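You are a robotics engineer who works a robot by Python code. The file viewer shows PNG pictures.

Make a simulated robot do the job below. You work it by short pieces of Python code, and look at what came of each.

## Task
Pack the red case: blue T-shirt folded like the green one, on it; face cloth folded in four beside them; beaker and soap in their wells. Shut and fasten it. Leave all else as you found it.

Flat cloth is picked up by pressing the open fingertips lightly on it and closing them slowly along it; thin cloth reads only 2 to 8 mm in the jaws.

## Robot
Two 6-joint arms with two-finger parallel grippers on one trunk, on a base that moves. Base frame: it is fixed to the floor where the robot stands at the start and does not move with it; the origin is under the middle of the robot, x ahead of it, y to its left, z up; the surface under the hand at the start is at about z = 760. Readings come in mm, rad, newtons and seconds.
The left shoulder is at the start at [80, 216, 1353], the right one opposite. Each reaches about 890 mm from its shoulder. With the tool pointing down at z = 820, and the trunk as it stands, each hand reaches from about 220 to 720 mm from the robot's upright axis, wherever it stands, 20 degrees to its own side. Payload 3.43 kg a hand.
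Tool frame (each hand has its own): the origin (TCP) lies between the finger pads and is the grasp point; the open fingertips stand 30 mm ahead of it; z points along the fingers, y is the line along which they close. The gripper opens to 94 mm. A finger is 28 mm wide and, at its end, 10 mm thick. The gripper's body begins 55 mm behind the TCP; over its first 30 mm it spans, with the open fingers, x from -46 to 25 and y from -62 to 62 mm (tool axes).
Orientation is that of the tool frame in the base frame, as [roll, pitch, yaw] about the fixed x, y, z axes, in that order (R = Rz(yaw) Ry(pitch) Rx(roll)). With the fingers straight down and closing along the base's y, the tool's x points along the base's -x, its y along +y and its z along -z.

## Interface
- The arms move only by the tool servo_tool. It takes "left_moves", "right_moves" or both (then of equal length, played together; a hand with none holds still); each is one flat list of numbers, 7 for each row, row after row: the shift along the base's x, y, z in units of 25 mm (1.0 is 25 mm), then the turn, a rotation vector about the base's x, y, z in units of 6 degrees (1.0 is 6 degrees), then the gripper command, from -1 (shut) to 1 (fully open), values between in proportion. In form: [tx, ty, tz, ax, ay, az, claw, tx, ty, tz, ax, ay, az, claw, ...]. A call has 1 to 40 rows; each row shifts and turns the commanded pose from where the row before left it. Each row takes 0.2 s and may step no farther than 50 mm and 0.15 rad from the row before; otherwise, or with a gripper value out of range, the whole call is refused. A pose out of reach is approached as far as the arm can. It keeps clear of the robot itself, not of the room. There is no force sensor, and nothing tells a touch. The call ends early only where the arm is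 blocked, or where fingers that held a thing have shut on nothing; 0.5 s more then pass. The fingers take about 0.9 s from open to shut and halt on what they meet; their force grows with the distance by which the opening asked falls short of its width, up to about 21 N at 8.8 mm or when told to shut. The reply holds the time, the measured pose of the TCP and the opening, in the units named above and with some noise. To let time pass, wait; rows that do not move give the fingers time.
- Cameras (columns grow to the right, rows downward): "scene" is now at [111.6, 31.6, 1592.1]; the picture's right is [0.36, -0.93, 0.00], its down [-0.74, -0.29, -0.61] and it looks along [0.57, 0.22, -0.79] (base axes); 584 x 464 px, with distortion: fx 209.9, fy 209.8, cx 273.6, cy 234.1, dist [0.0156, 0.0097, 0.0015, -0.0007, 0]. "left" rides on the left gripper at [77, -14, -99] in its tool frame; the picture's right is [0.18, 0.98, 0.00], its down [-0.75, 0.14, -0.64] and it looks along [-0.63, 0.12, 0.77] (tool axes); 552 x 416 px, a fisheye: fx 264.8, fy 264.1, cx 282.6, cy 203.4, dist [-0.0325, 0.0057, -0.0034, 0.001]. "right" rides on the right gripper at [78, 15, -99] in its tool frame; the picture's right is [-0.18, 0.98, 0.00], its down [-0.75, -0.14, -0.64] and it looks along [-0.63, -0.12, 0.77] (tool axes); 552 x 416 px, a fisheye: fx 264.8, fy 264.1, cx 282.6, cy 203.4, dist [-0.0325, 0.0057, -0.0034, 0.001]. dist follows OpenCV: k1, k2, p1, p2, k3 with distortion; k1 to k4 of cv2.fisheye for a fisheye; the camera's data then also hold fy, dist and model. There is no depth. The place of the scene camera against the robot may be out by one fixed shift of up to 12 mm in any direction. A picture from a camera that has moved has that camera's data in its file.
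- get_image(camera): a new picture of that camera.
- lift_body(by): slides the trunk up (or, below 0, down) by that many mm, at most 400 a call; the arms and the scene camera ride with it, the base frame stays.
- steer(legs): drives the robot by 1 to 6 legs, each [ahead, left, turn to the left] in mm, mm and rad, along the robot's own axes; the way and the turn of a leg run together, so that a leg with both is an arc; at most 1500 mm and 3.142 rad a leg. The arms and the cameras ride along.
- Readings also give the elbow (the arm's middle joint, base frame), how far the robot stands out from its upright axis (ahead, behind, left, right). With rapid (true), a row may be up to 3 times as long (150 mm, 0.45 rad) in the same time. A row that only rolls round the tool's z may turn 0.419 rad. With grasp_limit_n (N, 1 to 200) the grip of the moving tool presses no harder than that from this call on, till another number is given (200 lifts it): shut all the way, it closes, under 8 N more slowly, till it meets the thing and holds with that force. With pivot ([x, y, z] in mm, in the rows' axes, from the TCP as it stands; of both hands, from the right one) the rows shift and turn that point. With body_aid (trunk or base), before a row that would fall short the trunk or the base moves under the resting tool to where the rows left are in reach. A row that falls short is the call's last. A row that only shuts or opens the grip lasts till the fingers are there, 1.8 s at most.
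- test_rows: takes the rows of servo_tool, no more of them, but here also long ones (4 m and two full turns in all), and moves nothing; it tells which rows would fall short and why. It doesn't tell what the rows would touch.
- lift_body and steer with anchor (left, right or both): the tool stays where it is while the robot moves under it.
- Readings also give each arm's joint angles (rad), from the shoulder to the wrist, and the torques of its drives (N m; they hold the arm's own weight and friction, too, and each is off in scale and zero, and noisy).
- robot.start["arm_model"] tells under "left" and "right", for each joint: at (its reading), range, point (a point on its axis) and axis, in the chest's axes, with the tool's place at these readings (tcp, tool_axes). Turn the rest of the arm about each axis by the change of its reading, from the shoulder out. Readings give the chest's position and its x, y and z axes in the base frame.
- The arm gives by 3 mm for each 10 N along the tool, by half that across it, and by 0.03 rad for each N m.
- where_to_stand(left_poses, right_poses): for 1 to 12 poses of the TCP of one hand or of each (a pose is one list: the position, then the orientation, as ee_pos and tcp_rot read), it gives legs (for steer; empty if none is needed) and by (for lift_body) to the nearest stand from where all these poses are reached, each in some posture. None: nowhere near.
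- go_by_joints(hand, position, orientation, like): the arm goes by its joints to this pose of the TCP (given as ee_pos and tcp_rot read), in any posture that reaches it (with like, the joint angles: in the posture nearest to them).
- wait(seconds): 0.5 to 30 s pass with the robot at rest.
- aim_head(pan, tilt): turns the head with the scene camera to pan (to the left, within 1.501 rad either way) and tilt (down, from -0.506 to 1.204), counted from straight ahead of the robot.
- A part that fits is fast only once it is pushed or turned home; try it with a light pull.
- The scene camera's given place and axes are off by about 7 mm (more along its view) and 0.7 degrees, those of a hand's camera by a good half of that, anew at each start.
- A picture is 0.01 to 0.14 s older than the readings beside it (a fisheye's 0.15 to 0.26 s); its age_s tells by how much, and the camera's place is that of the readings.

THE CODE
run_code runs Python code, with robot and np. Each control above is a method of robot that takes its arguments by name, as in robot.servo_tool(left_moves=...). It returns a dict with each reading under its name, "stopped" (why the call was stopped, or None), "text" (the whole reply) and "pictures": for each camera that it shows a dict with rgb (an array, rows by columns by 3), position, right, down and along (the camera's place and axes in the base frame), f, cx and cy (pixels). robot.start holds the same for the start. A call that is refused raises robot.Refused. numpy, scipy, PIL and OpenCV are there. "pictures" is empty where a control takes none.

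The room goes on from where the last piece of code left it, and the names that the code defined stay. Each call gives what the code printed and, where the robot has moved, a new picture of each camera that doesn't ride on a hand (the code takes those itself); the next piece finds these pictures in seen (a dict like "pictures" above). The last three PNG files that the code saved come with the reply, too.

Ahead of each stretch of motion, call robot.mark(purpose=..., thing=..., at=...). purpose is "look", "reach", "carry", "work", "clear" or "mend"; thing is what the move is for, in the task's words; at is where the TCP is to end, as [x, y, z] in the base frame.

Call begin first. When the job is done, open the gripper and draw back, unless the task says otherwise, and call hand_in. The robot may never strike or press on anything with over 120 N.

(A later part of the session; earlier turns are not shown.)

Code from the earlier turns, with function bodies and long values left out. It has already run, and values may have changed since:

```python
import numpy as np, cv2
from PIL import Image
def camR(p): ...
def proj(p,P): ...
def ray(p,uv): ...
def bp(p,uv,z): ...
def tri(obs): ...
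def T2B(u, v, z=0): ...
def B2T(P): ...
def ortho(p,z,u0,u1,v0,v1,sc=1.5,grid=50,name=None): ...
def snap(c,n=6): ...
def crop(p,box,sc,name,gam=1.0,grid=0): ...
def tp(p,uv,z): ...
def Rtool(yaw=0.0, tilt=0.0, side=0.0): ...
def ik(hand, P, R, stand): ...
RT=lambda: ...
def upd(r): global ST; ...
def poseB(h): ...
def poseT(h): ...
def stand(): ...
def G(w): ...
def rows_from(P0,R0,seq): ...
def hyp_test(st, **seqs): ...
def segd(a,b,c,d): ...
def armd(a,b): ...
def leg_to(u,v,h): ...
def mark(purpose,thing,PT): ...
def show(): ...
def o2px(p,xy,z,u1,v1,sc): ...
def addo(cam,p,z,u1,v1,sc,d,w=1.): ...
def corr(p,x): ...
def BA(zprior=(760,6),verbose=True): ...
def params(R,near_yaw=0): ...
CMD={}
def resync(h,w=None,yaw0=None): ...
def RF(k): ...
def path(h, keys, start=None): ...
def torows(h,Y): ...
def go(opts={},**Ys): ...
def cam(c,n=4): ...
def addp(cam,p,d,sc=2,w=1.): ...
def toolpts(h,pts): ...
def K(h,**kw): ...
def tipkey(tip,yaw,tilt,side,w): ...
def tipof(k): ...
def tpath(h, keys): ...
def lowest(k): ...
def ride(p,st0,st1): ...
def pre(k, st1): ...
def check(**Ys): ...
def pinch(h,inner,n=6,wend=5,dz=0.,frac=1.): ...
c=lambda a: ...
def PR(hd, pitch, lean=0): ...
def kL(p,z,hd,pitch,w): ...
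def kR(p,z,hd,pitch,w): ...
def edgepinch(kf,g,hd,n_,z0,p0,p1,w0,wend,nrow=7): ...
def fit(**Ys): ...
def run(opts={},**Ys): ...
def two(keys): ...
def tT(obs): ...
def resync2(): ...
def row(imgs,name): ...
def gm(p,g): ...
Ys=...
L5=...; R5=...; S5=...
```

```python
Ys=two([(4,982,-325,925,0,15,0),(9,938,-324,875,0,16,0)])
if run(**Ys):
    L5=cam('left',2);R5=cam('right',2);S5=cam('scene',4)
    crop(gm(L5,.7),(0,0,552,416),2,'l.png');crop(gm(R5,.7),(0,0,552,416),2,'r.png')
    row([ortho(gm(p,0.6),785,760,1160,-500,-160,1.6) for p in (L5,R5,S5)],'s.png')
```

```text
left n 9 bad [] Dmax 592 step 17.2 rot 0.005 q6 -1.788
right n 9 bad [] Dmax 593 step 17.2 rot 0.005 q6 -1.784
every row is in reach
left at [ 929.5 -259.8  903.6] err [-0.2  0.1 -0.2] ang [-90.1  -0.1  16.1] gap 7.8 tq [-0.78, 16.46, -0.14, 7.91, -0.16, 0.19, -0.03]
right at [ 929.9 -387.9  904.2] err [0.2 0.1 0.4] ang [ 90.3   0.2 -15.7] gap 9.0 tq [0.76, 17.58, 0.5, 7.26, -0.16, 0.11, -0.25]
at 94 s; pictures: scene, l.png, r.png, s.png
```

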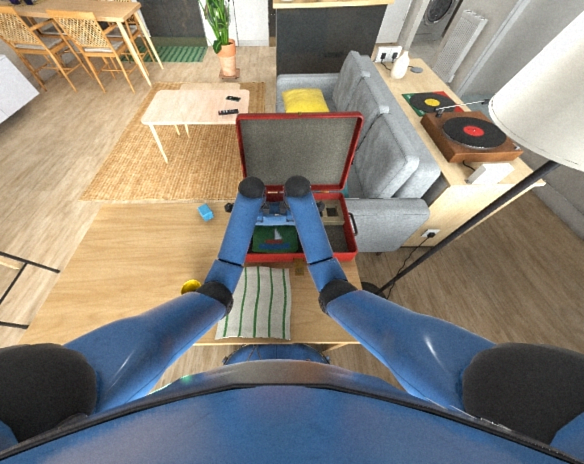

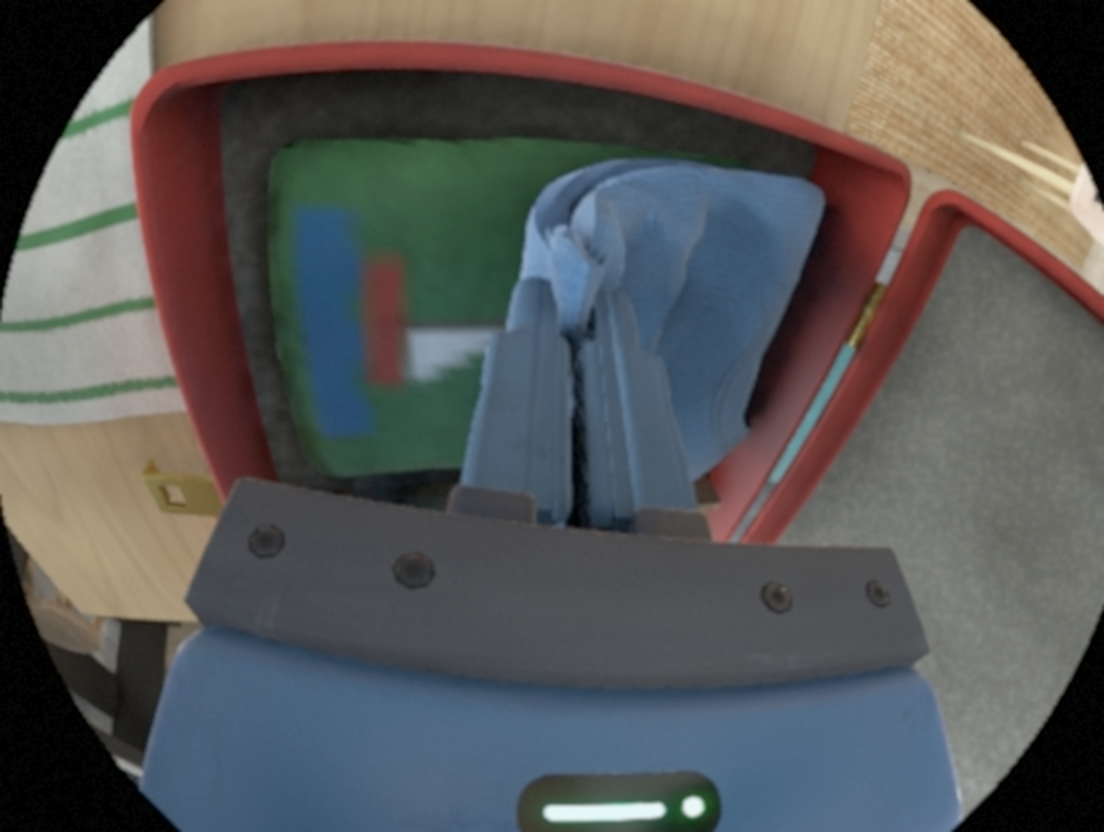

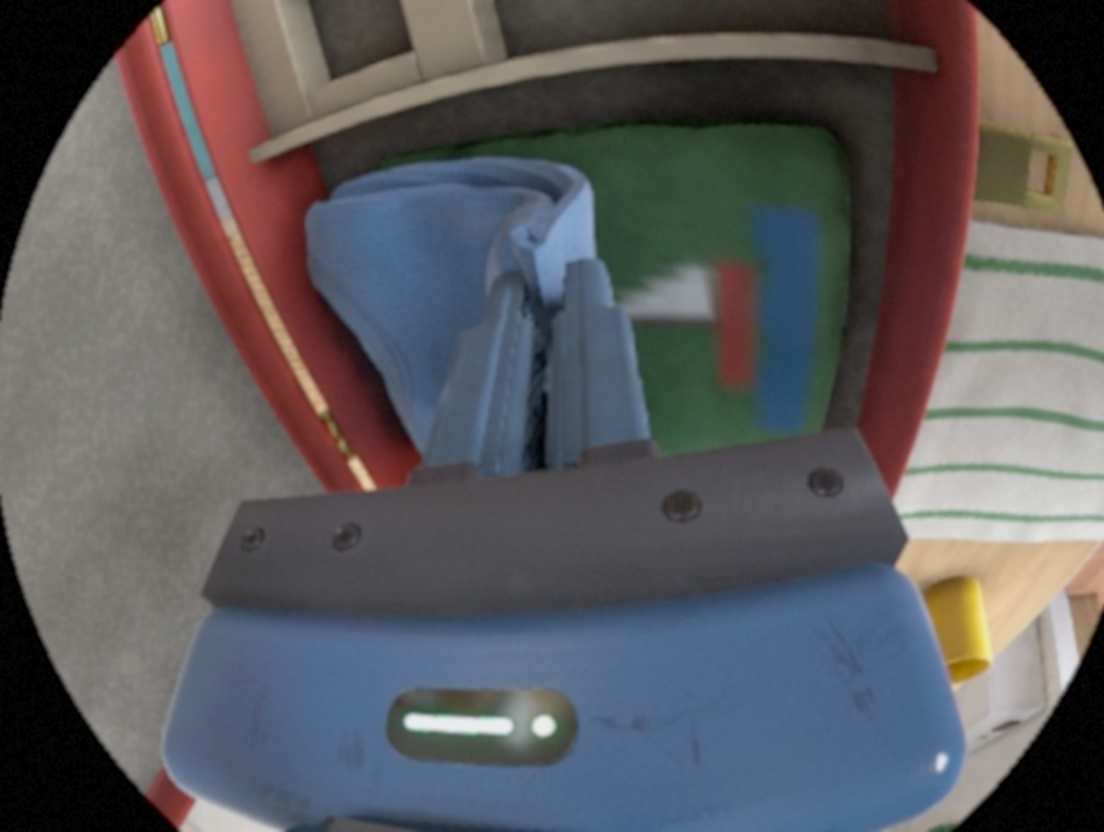

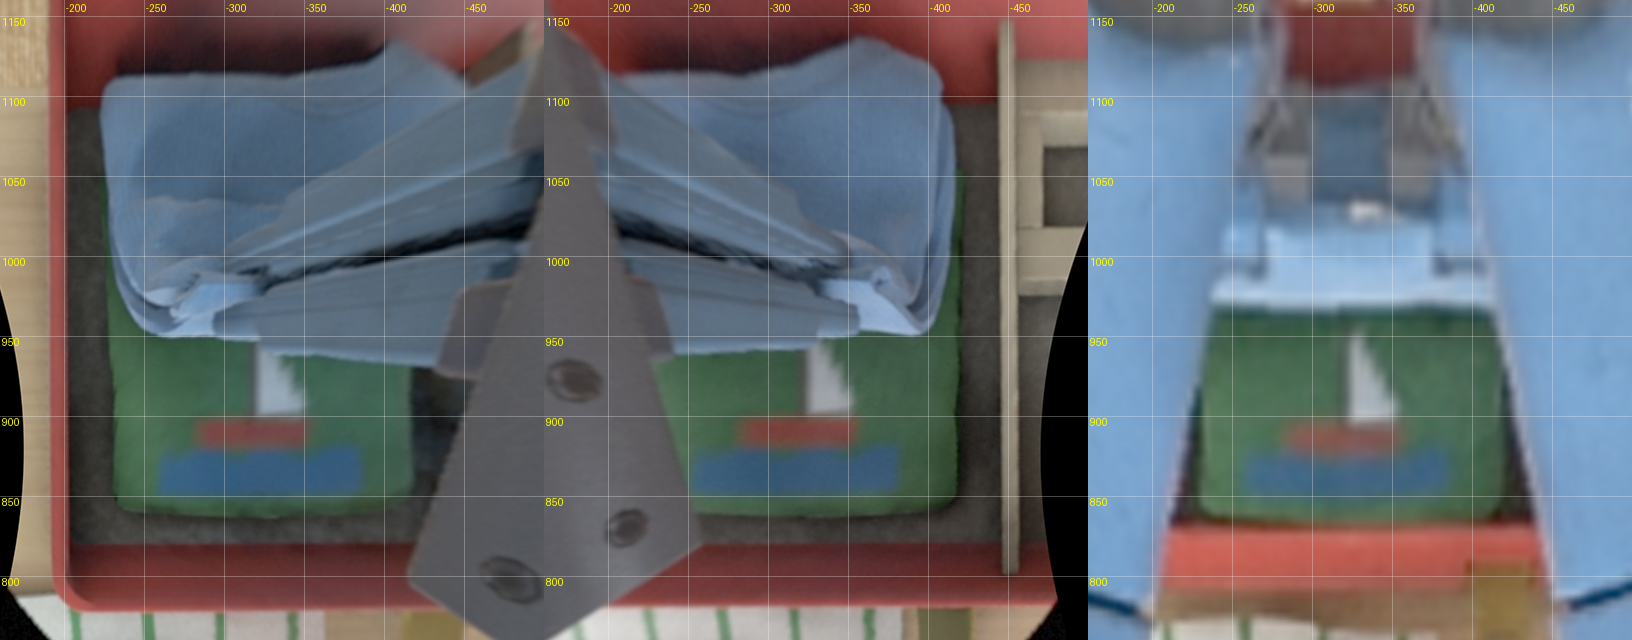

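```python
Ys=two([(4,896,-323,843,0,18,0),(8,872,-323,810,0,21,0),(10,868,-323,799,0,21,0)])
if run(**Ys):
    L5=cam('left',2);R5=cam('right',2);S5=cam('scene',4)
    crop(gm(L5,.7),(0,0,552,416),2,'l.png');crop(gm(R5,.7),(0,0,552,416),2,'r.png')
    row([ortho(gm(p,0.6),795,760,1160,-500,-160,1.6) for p in (L5,R5,S5)],'s.png')
```

```text
left n 10 bad [] Dmax 533 step 16.1 rot 0.017 q6 -1.716
right n 10 bad [] Dmax 535 step 16.1 rot 0.017 q6 -1.713
every row is in reach
left at [ 856.7 -259.8  829. ] err [-0.5 -0.9  2. ] ang [-90.   -0.   21.3] gap 8.1 tq [-0.85, 9.07, -0.1, 6.7, -0.06, -0.09, -0.03]
right at [ 857.  -387.1  829. ] err [-0.2 -0.   2. ] ang [ 90.    0.1 -21.2] gap 9.2 tq [-0.03, 11.49, 0.19, 5.63, -0.07, 0.08, 0.01]
at 98 s; pictures: scene, l.png, r.png, s.png
```

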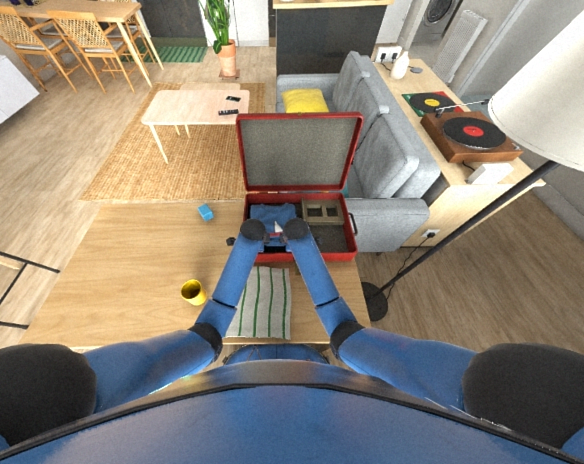

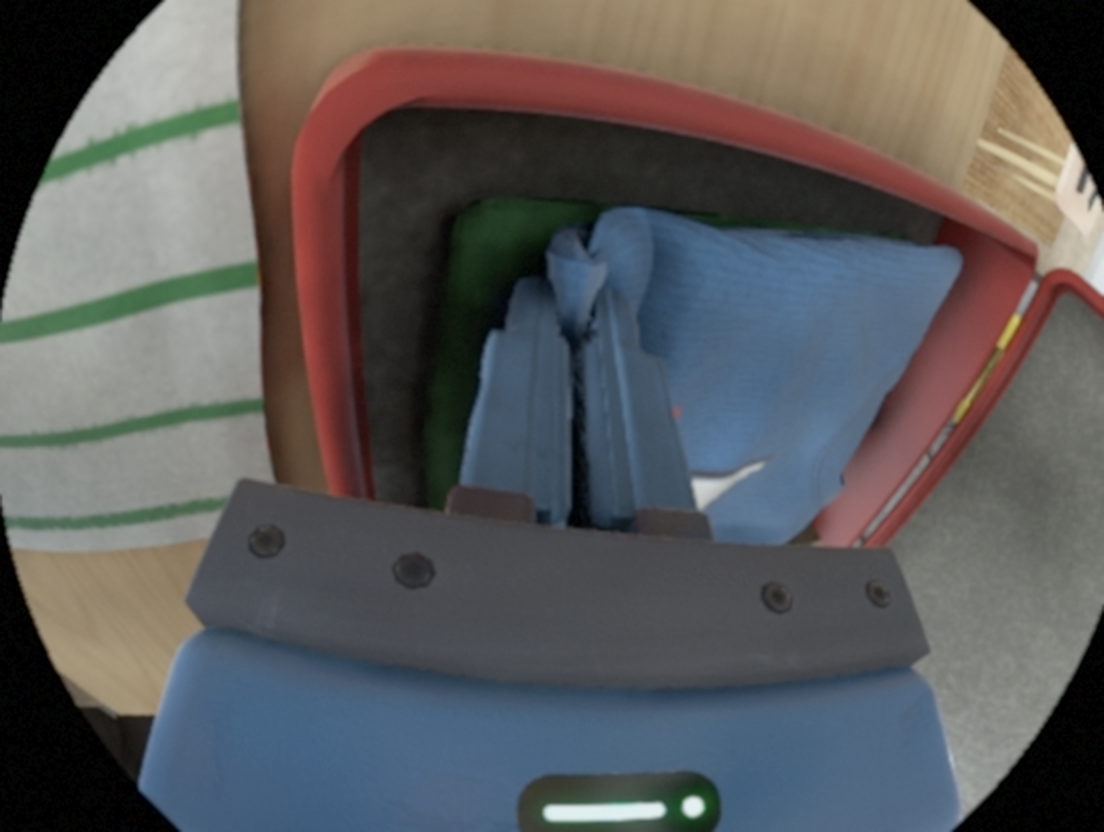

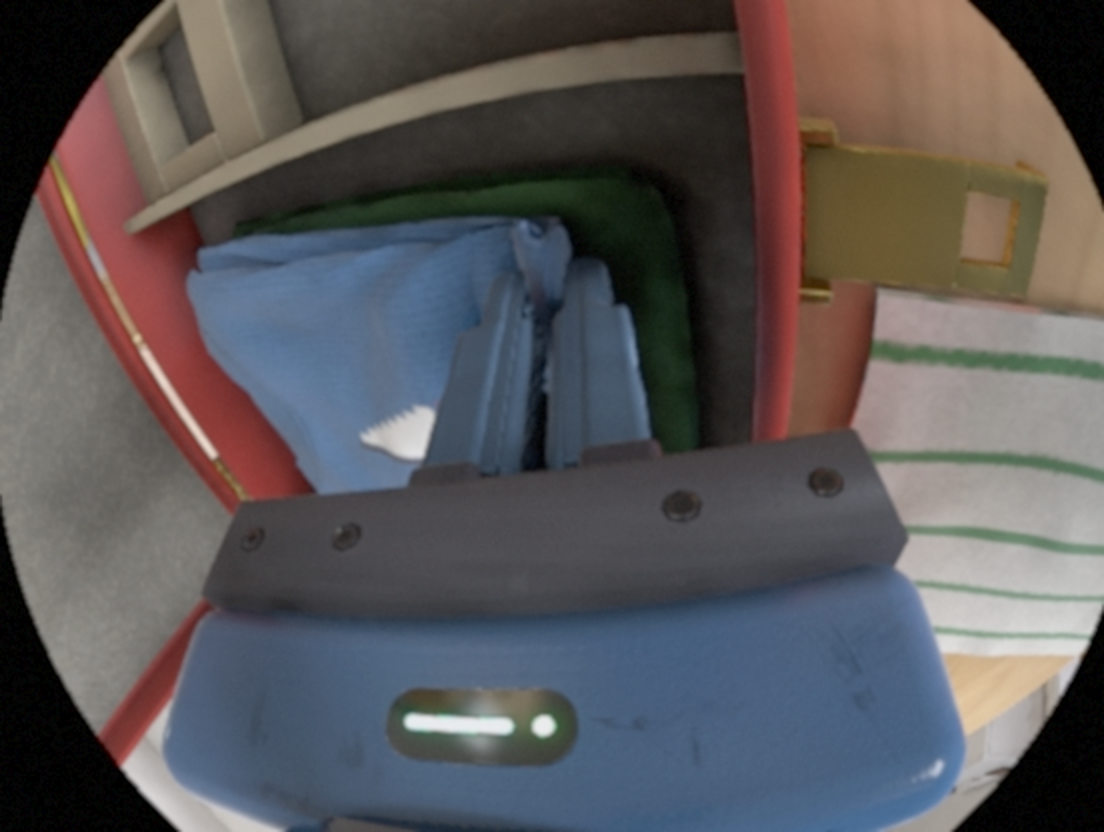

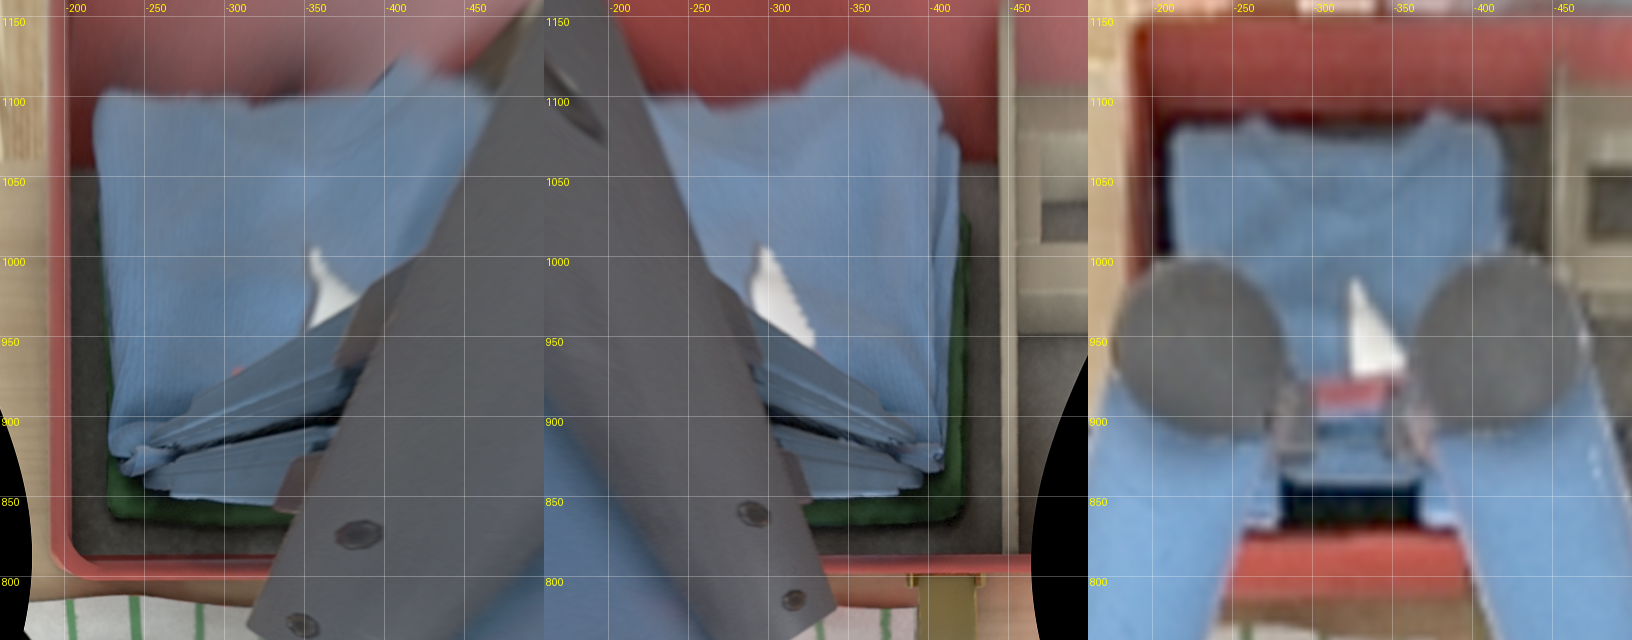

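```python
Ys=two([(1,867,-323,803,0,21,0),(4,857,-323,803,0,20,0),(6,858,-323,804,0,20,22),(9,848,-323,828,0,19,24),(12,832,-323,872,0,16,30)])
mark('clear','blue T-shirt',[824,-323,900])
if run(**Ys):
    L5=cam('left',3);R5=cam('right',3);S5=cam('scene',4)
    crop(gm(L5,.7),(0,0,552,416),2,'l.png');crop(gm(R5,.7),(0,0,552,416),2,'r.png')
    row([ortho(gm(p,0.6),800,760,1160,-500,-160,1.6) for p in (L5,R5,S5)],'s.png')
```

```text
left n 12 bad [] Dmax 504 step 19.2 rot 0.022 q6 -1.843
right n 12 bad [] Dmax 507 step 19.2 rot 0.022 q6 -1.841
every row is in reach
left at [ 823.8 -258.7  900.6] err [ 0.1  0.2 -0.2] ang [-90.2   0.1  15.8] gap 31.1 tq [-0.59, 11.15, 0.02, 7.53, -0.08, 0.14, -0.03]
right at [ 824.  -387.2  900.9] err [ 0.2 -0.1  0.1] ang [ 90.   -0.2 -16.1] gap 30.1 tq [0.91, 12.93, -0.11, 7.13, -0.17, 0.29, -0.12]
at 102 s; pictures: scene, l.png, r.png, s.png
```

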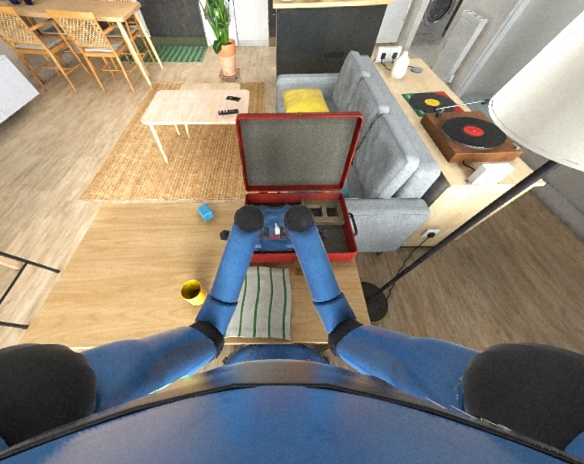

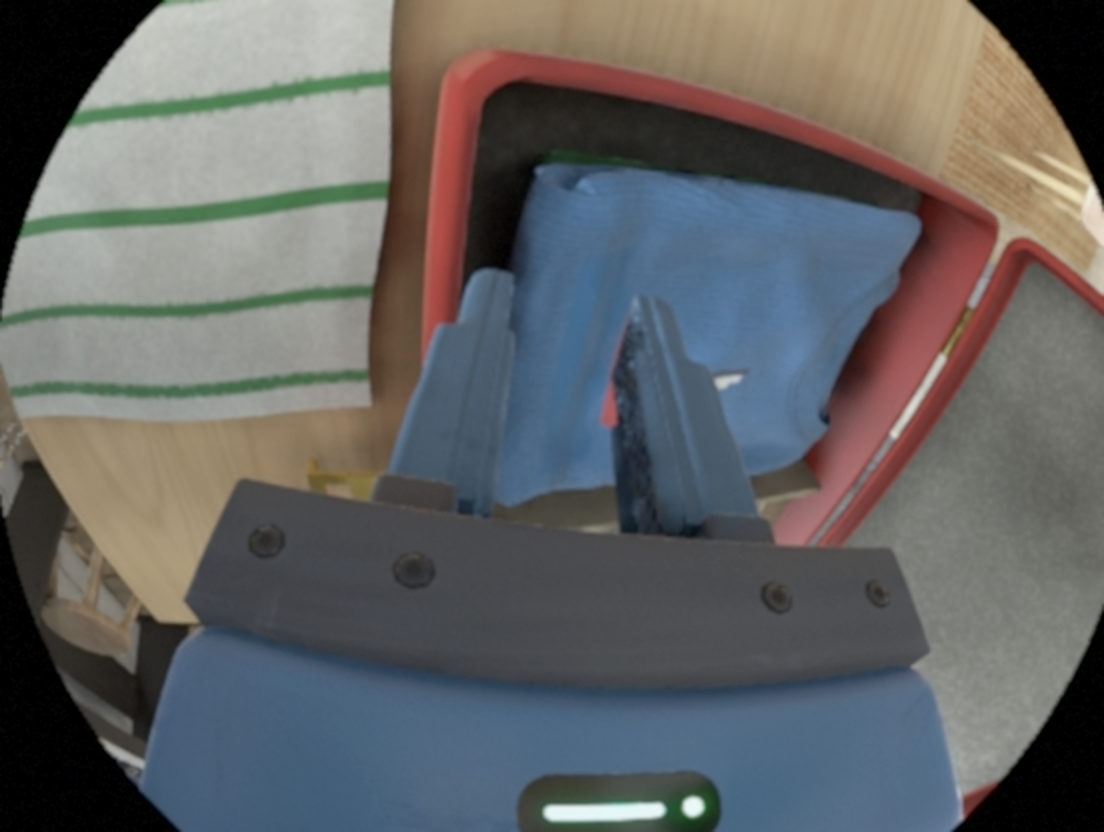

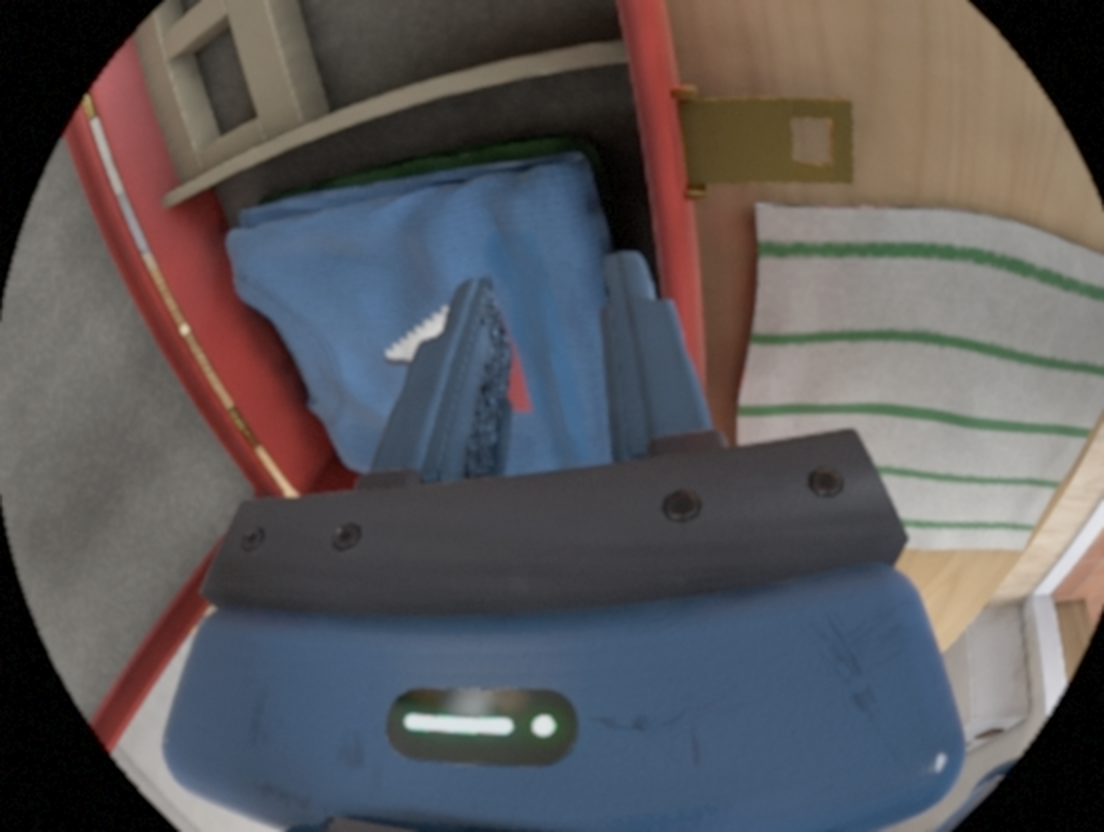

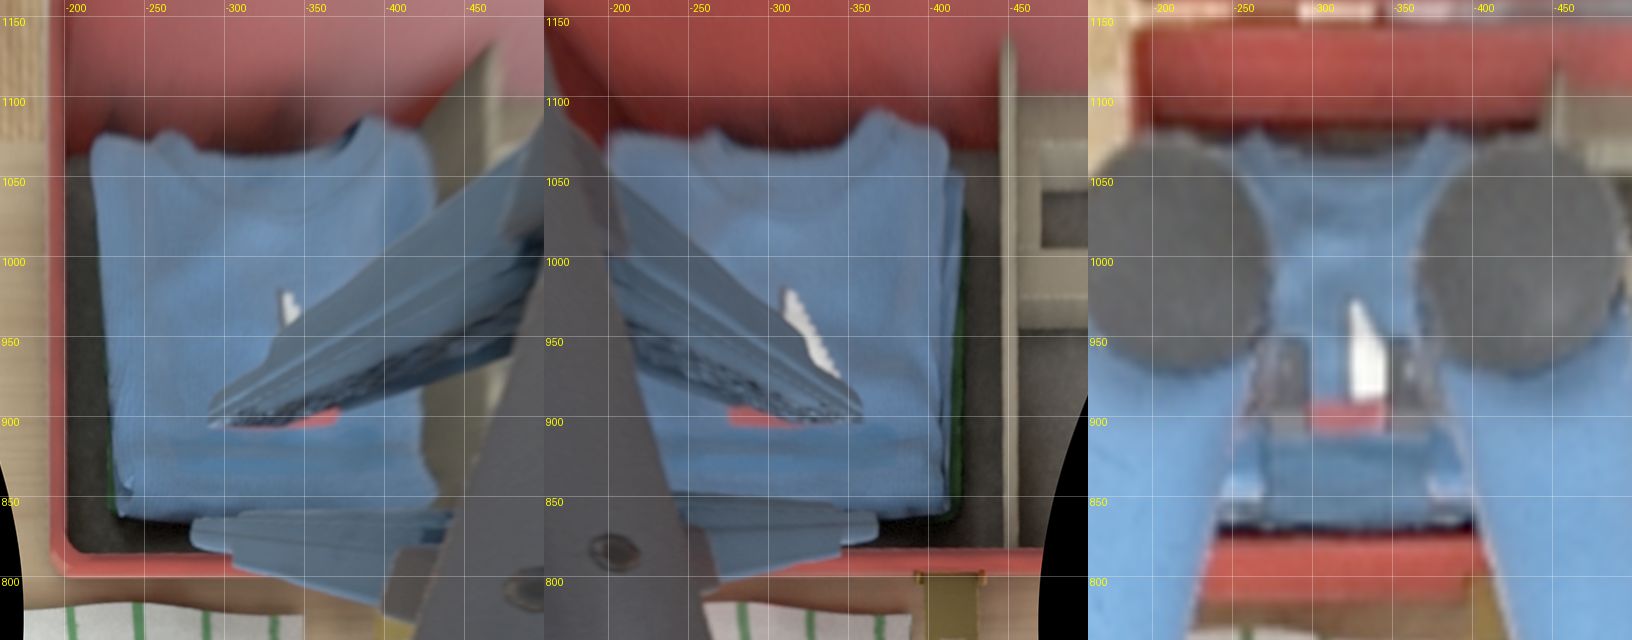

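```python
mark('reach','face cloth',[535,-250,792])
upd(robot.steer(legs=[leg_to(262,-255,0.0)])); show(); resync2()
gL=np.array([535.,-160.]);gR=np.array([534.,-340.]); hd=0.
YL=path('left',[(10,kL(gL,790,0,4,30))]); YR=path('right',[(10,kR(gR,790,0,4,30))])
if run(left=YL,right=YR):
    L5=cam('left',3);R5=cam('right',3);S6=cam('scene',6)
    row([ortho(p,763,490,640,-420,-90,2.4) for p in (L5,R5)],'l.png')
    ortho(gm(S6,0.85),763,480,1150,-680,40,1.8,name='s.png')
```

```text
t 103.4 stop None stand [ 2.60695e+02 -2.52885e+02  1.00000e-03  1.31800e+03]
left [ 761.1 -183.6  901.1] z [ 0.272 -0.003 -0.962] y [0.962 0.001 0.272] gap 31.1 q [-0.38, 0.178, 0.0, 1.929, -0.103, -1.847, -1.23] tq [-0.65, 11.27, -0.19, 7.81, 0.0, 0.26, -0.06]
right [ 761.3 -311.9  901.4] z [ 0.277 -0.004 -0.961] y [-0.961 -0.005 -0.277] gap 30.1 q [-0.408, 0.187, 0.0, 1.916, -0.117, -1.843, -1.211] tq [0.93, 13.5, -0.53, 7.26, -0.26, 0.27, -0.03]
left n 10 bad [] Dmax 444 step 33.0 rot 0.028 q6 -1.879
right n 10 bad [] Dmax 446 step 33.2 rot 0.029 q6 -1.879
every row is in reach
left at [ 533.7 -161.   819.3] err [ 0.8 -1.  -0.6] ang [-89.8  -0.1   4.1] gap 31.1 tq [-0.4, 2.14, -0.07, 7.77, 0.09, -0.21, -0.08]
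right at [ 532.8 -341.7  819.7] err [ 0.9 -1.7 -0.2] ang [90.2 -0.2 -4.2] gap 30.1 tq [-0.23, 3.12, 0.06, 6.94, 0.07, 0.15, -0.04]
at 106 s; pictures: scene, l.png, s.png
```

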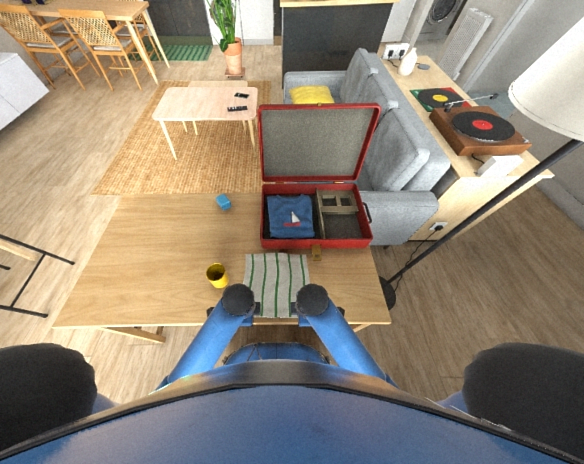

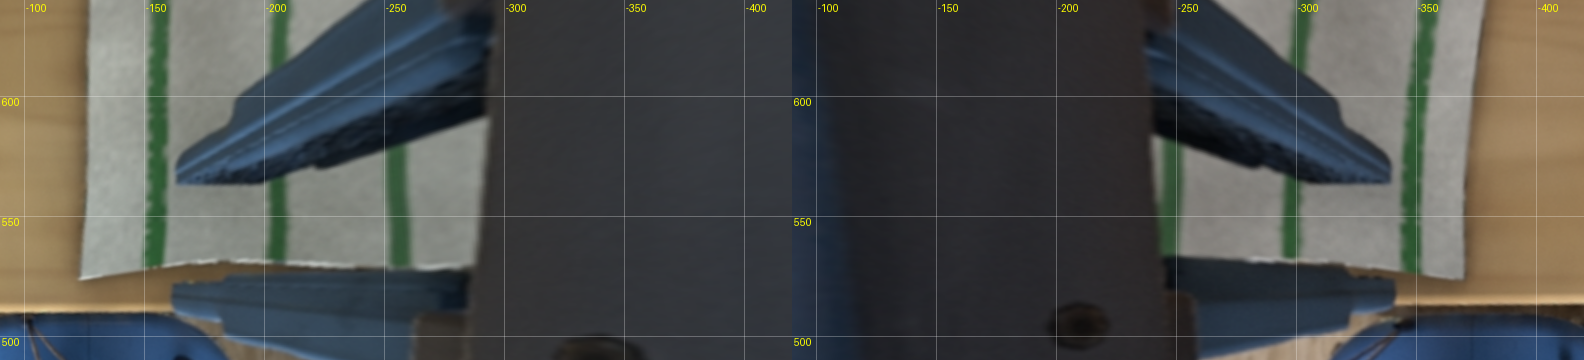

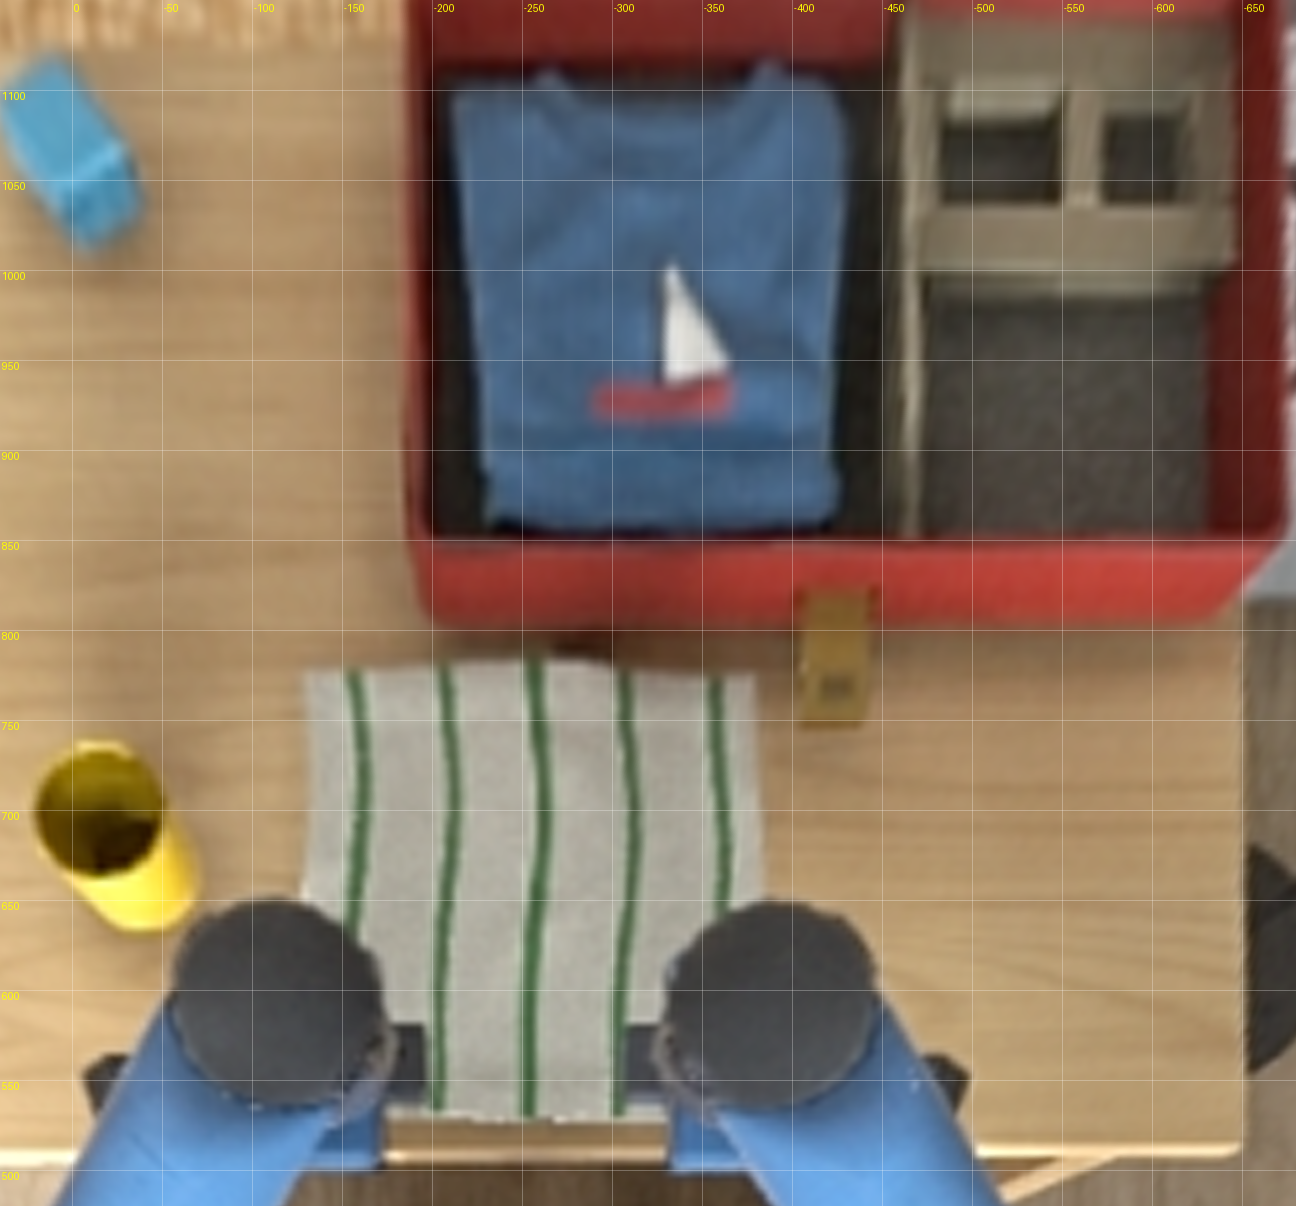

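```python
gL=np.array([538.5,-158.]);gR=np.array([537.,-338.]); n_=np.array([1.,0])
YL=path('left',[(3,kL(gL,769,0,3,31)),(5,kL(gL,760.2,0,3,31))]); YR=path('right',[(3,kR(gR,769,0,3,30)),(5,kR(gR,760.2,0,3,30))])
go(left=YL,right=YR)
L5=cam('left',2);R5=cam('right',2)
row([crop(L5,(190,80,380,230),4,None),crop(R5,(190,80,380,230),4,None)],'l.png')
ok=all(poseT(h)[0][2]-CMD[h][2]>0.6 for h in ('left','right')); print(ok)
if ok:
    mark('work','face cloth',[550,-250,792])
    go(left=edgepinch(kL,gL,0,n_,760.2,3,6,31,5,6),right=edgepinch(kR,gR,0,n_,760.2,3,6,30,5,6))
    L5=cam('left',2);R5=cam('right',2)
    row([crop(L5,(190,80,380,230),4,None),crop(R5,(190,80,380,230),4,None)],'r.png')
    S6=cam('scene',4);ortho(gm(S6,0.85),763,480,850,-480,-30,2.5,name='s.png')
```

```text
left at [ 537.9 -159.6  792.1] err [ 1.  -1.6  1.9] ang [-89.8  -0.1   3.4] gap 31.1 tq [-1.22, 0.23, -0.14, 5.63, 0.12, -0.08, 0.0]
right at [ 536.2 -339.2  793. ] err [ 0.8 -1.2  2.8] ang [90.1  0.3 -3.3] gap 29.9 tq [0.59, 0.52, -0.14, 3.61, 0.05, 0.04, -0.12]
True
left at [ 547.9 -159.7  793.8] err [-0.4 -1.7  3.3] ang [-90.    0.2   5.9] gap 6.9 tq [-0.26, 0.46, -0.25, 5.48, -0.45, 0.09, -0.01]
right at [ 545.8 -338.4  794.7] err [-0.6 -0.4  4.2] ang [90.2  0.1 -5.8] gap 7.8 tq [2.09, 1.5, -0.21, 3.37, -0.68, 0.24, -0.15]
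at 109 s; pictures: scene, l.png, r.png, s.png
```

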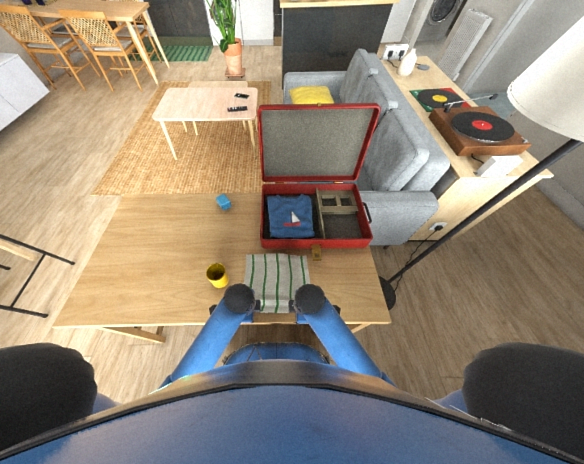

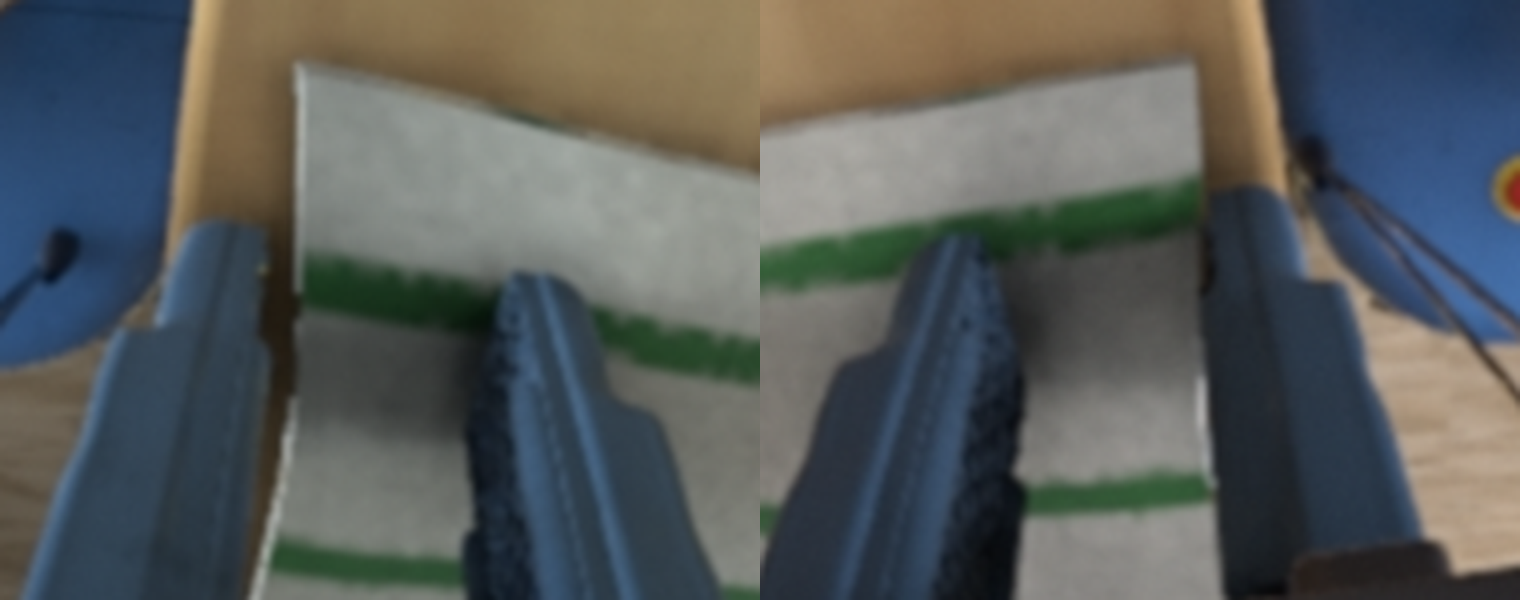

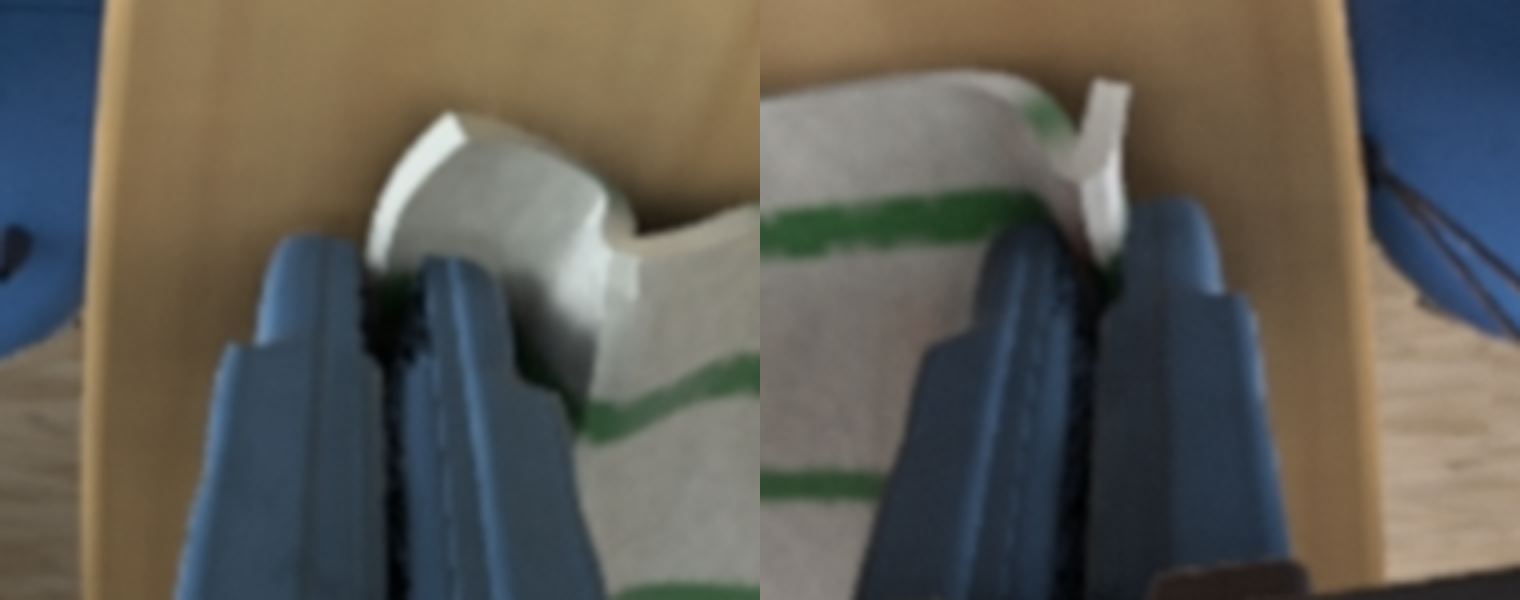

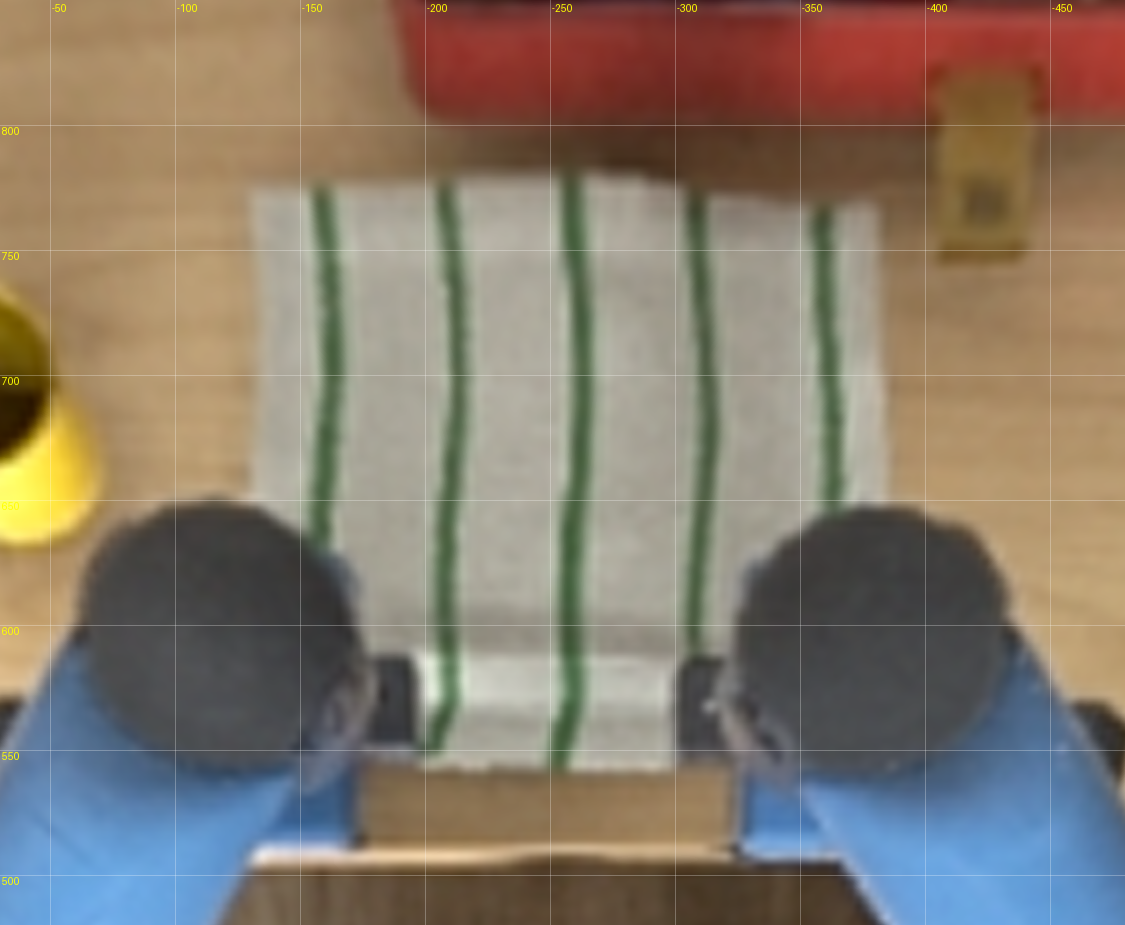

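```python
sL=tipof(CMD['left']);sR=tipof(CMD['right']); c0=(sL[:2]+sR[:2])/2; print(sL,sR)
Ys=two([(2,c0[0]+2,c0[1],775,0,6,0),(5,c0[0]+16,c0[1],800,0,6,0)])
if run(**Ys):
    L5=cam('left',2);R5=cam('right',2)
    row([crop(L5,(150,30,430,250),2.8,None),crop(R5,(150,30,430,250),2.8,None)],'r.png')
    S6=cam('scene',4);ortho(gm(S6,0.85),763,480,850,-480,-30,2.5,name='s.png')
```

```text
[ 551.5 -158.   760.7] [ 549.5 -338.   760.7]
left n 5 bad [] Dmax 388 step 11.6 rot 0.004 q6 -1.822
right n 5 bad [] Dmax 391 step 11.6 rot 0.004 q6 -1.83
every row is in reach
left at [ 564.5 -159.8  830. ] err [ 1.1 -1.9  0.2] ang [-89.9   0.1   5.8] gap 3.2 tq [-0.59, 2.28, -0.11, 7.56, -0.35, -0.16, 0.0]
right at [ 564.7 -339.7  829.3] err [ 1.3 -1.7 -0.5] ang [90.2  0.2 -5.8] gap 5.8 tq [0.54, 3.33, 0.08, 6.38, -0.56, -0.06, -0.09]
at 110 s; pictures: scene, r.png, s.png
```

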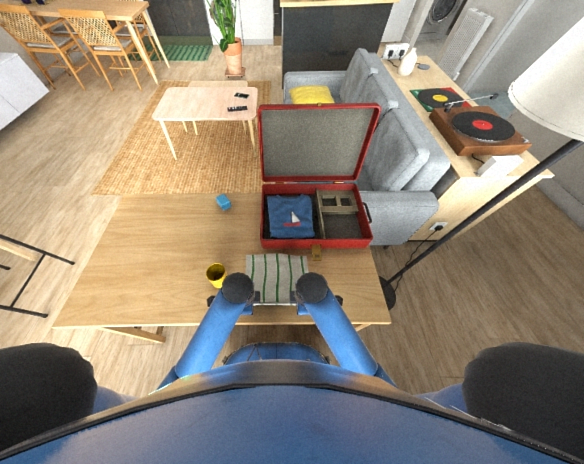

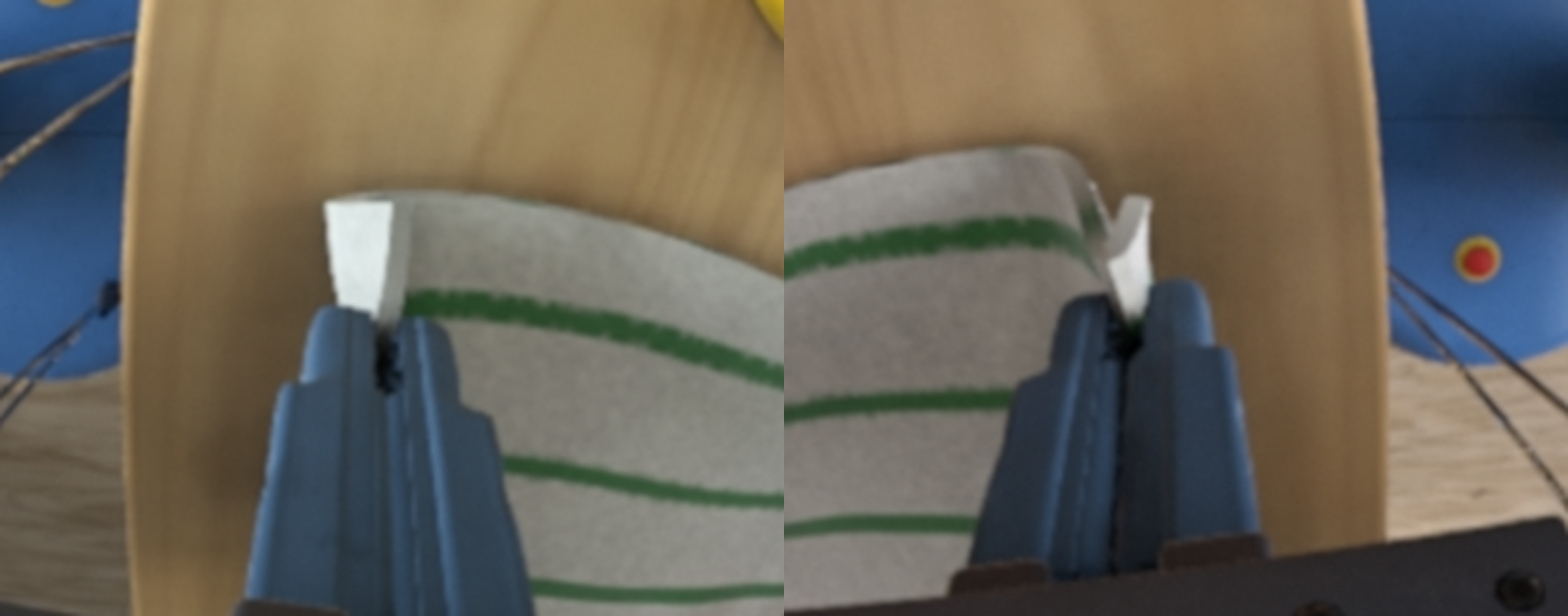

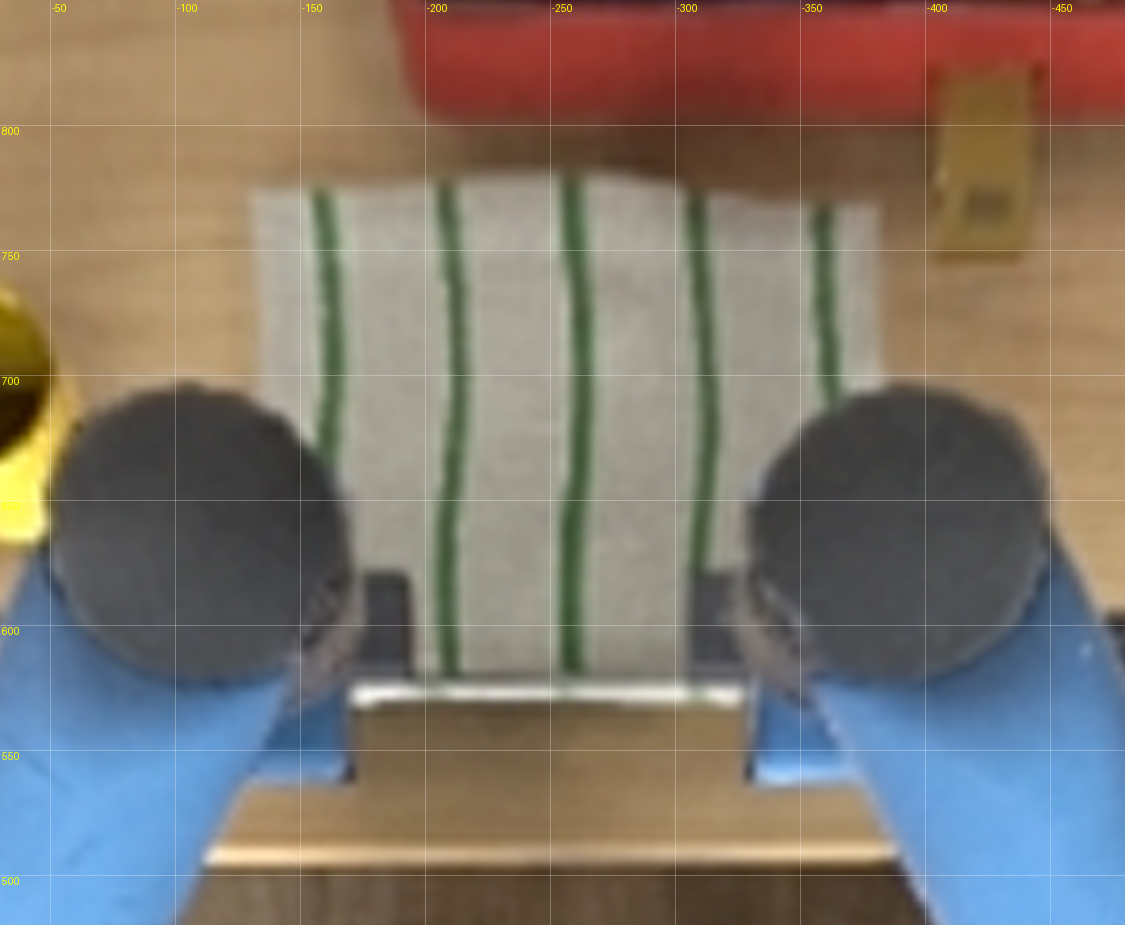

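```python
YL=tpath('left',[(3,[598,-159,836,-90,0,6,0]),(6,[640,-160,860,-90,0,6,0]),(9,[685,-161,855,-90,0,4,0]),(13,[735,-162,812,-90,0,0,0]),(16,[760,-162,783,-90,0,-4,0]),(18,[765,-162,774,-90,0,-5,0])])
YR=tpath('right',[(3,[596,-339,830,90,0,-6,0]),(6,[635,-340,849,90,0,-6,0]),(9,[675,-341,844,90,0,-4,0]),(13,[719,-342,808,90,0,0,0]),(16,[742,-342,783,90,0,4,0]),(18,[747,-342,775,90,0,5,0])])
mark('work','face cloth',[756,-252,804])
if run(left=YL,right=YR):
    L5=cam('left',2);R5=cam('right',2)
    row([crop(L5,(100,0,460,260),2.2,None),crop(R5,(100,0,460,260),2.2,None)],'r.png')
    row([ortho(p,766,600,830,-420,-90,2.4) for p in (L5,R5)],'l.png')
    S6=cam('scene',4);ortho(gm(S6,0.85),766,560,850,-480,-30,2.5,name='s.png')
```

```text
left n 18 bad [5, 6, 7, 8, 9, 10] Dmax 555 step 18.5 rot 0.026 q6 -2.045
right n 18 bad [6, 7, 8, 9, 10] Dmax 541 step 16.2 rot 0.026 q6 -2.012
left hand would fall short: row 5, 8 (row 5: joint 5 at its end (1 is at the shoulder); short by 6.0 mm and 0.0 rad; another posture of the arm reaches the last pose; with body_aid the robot looks for a place from which the rows are in reach)
NOT RUN
at 110 s; pictures: scene
```

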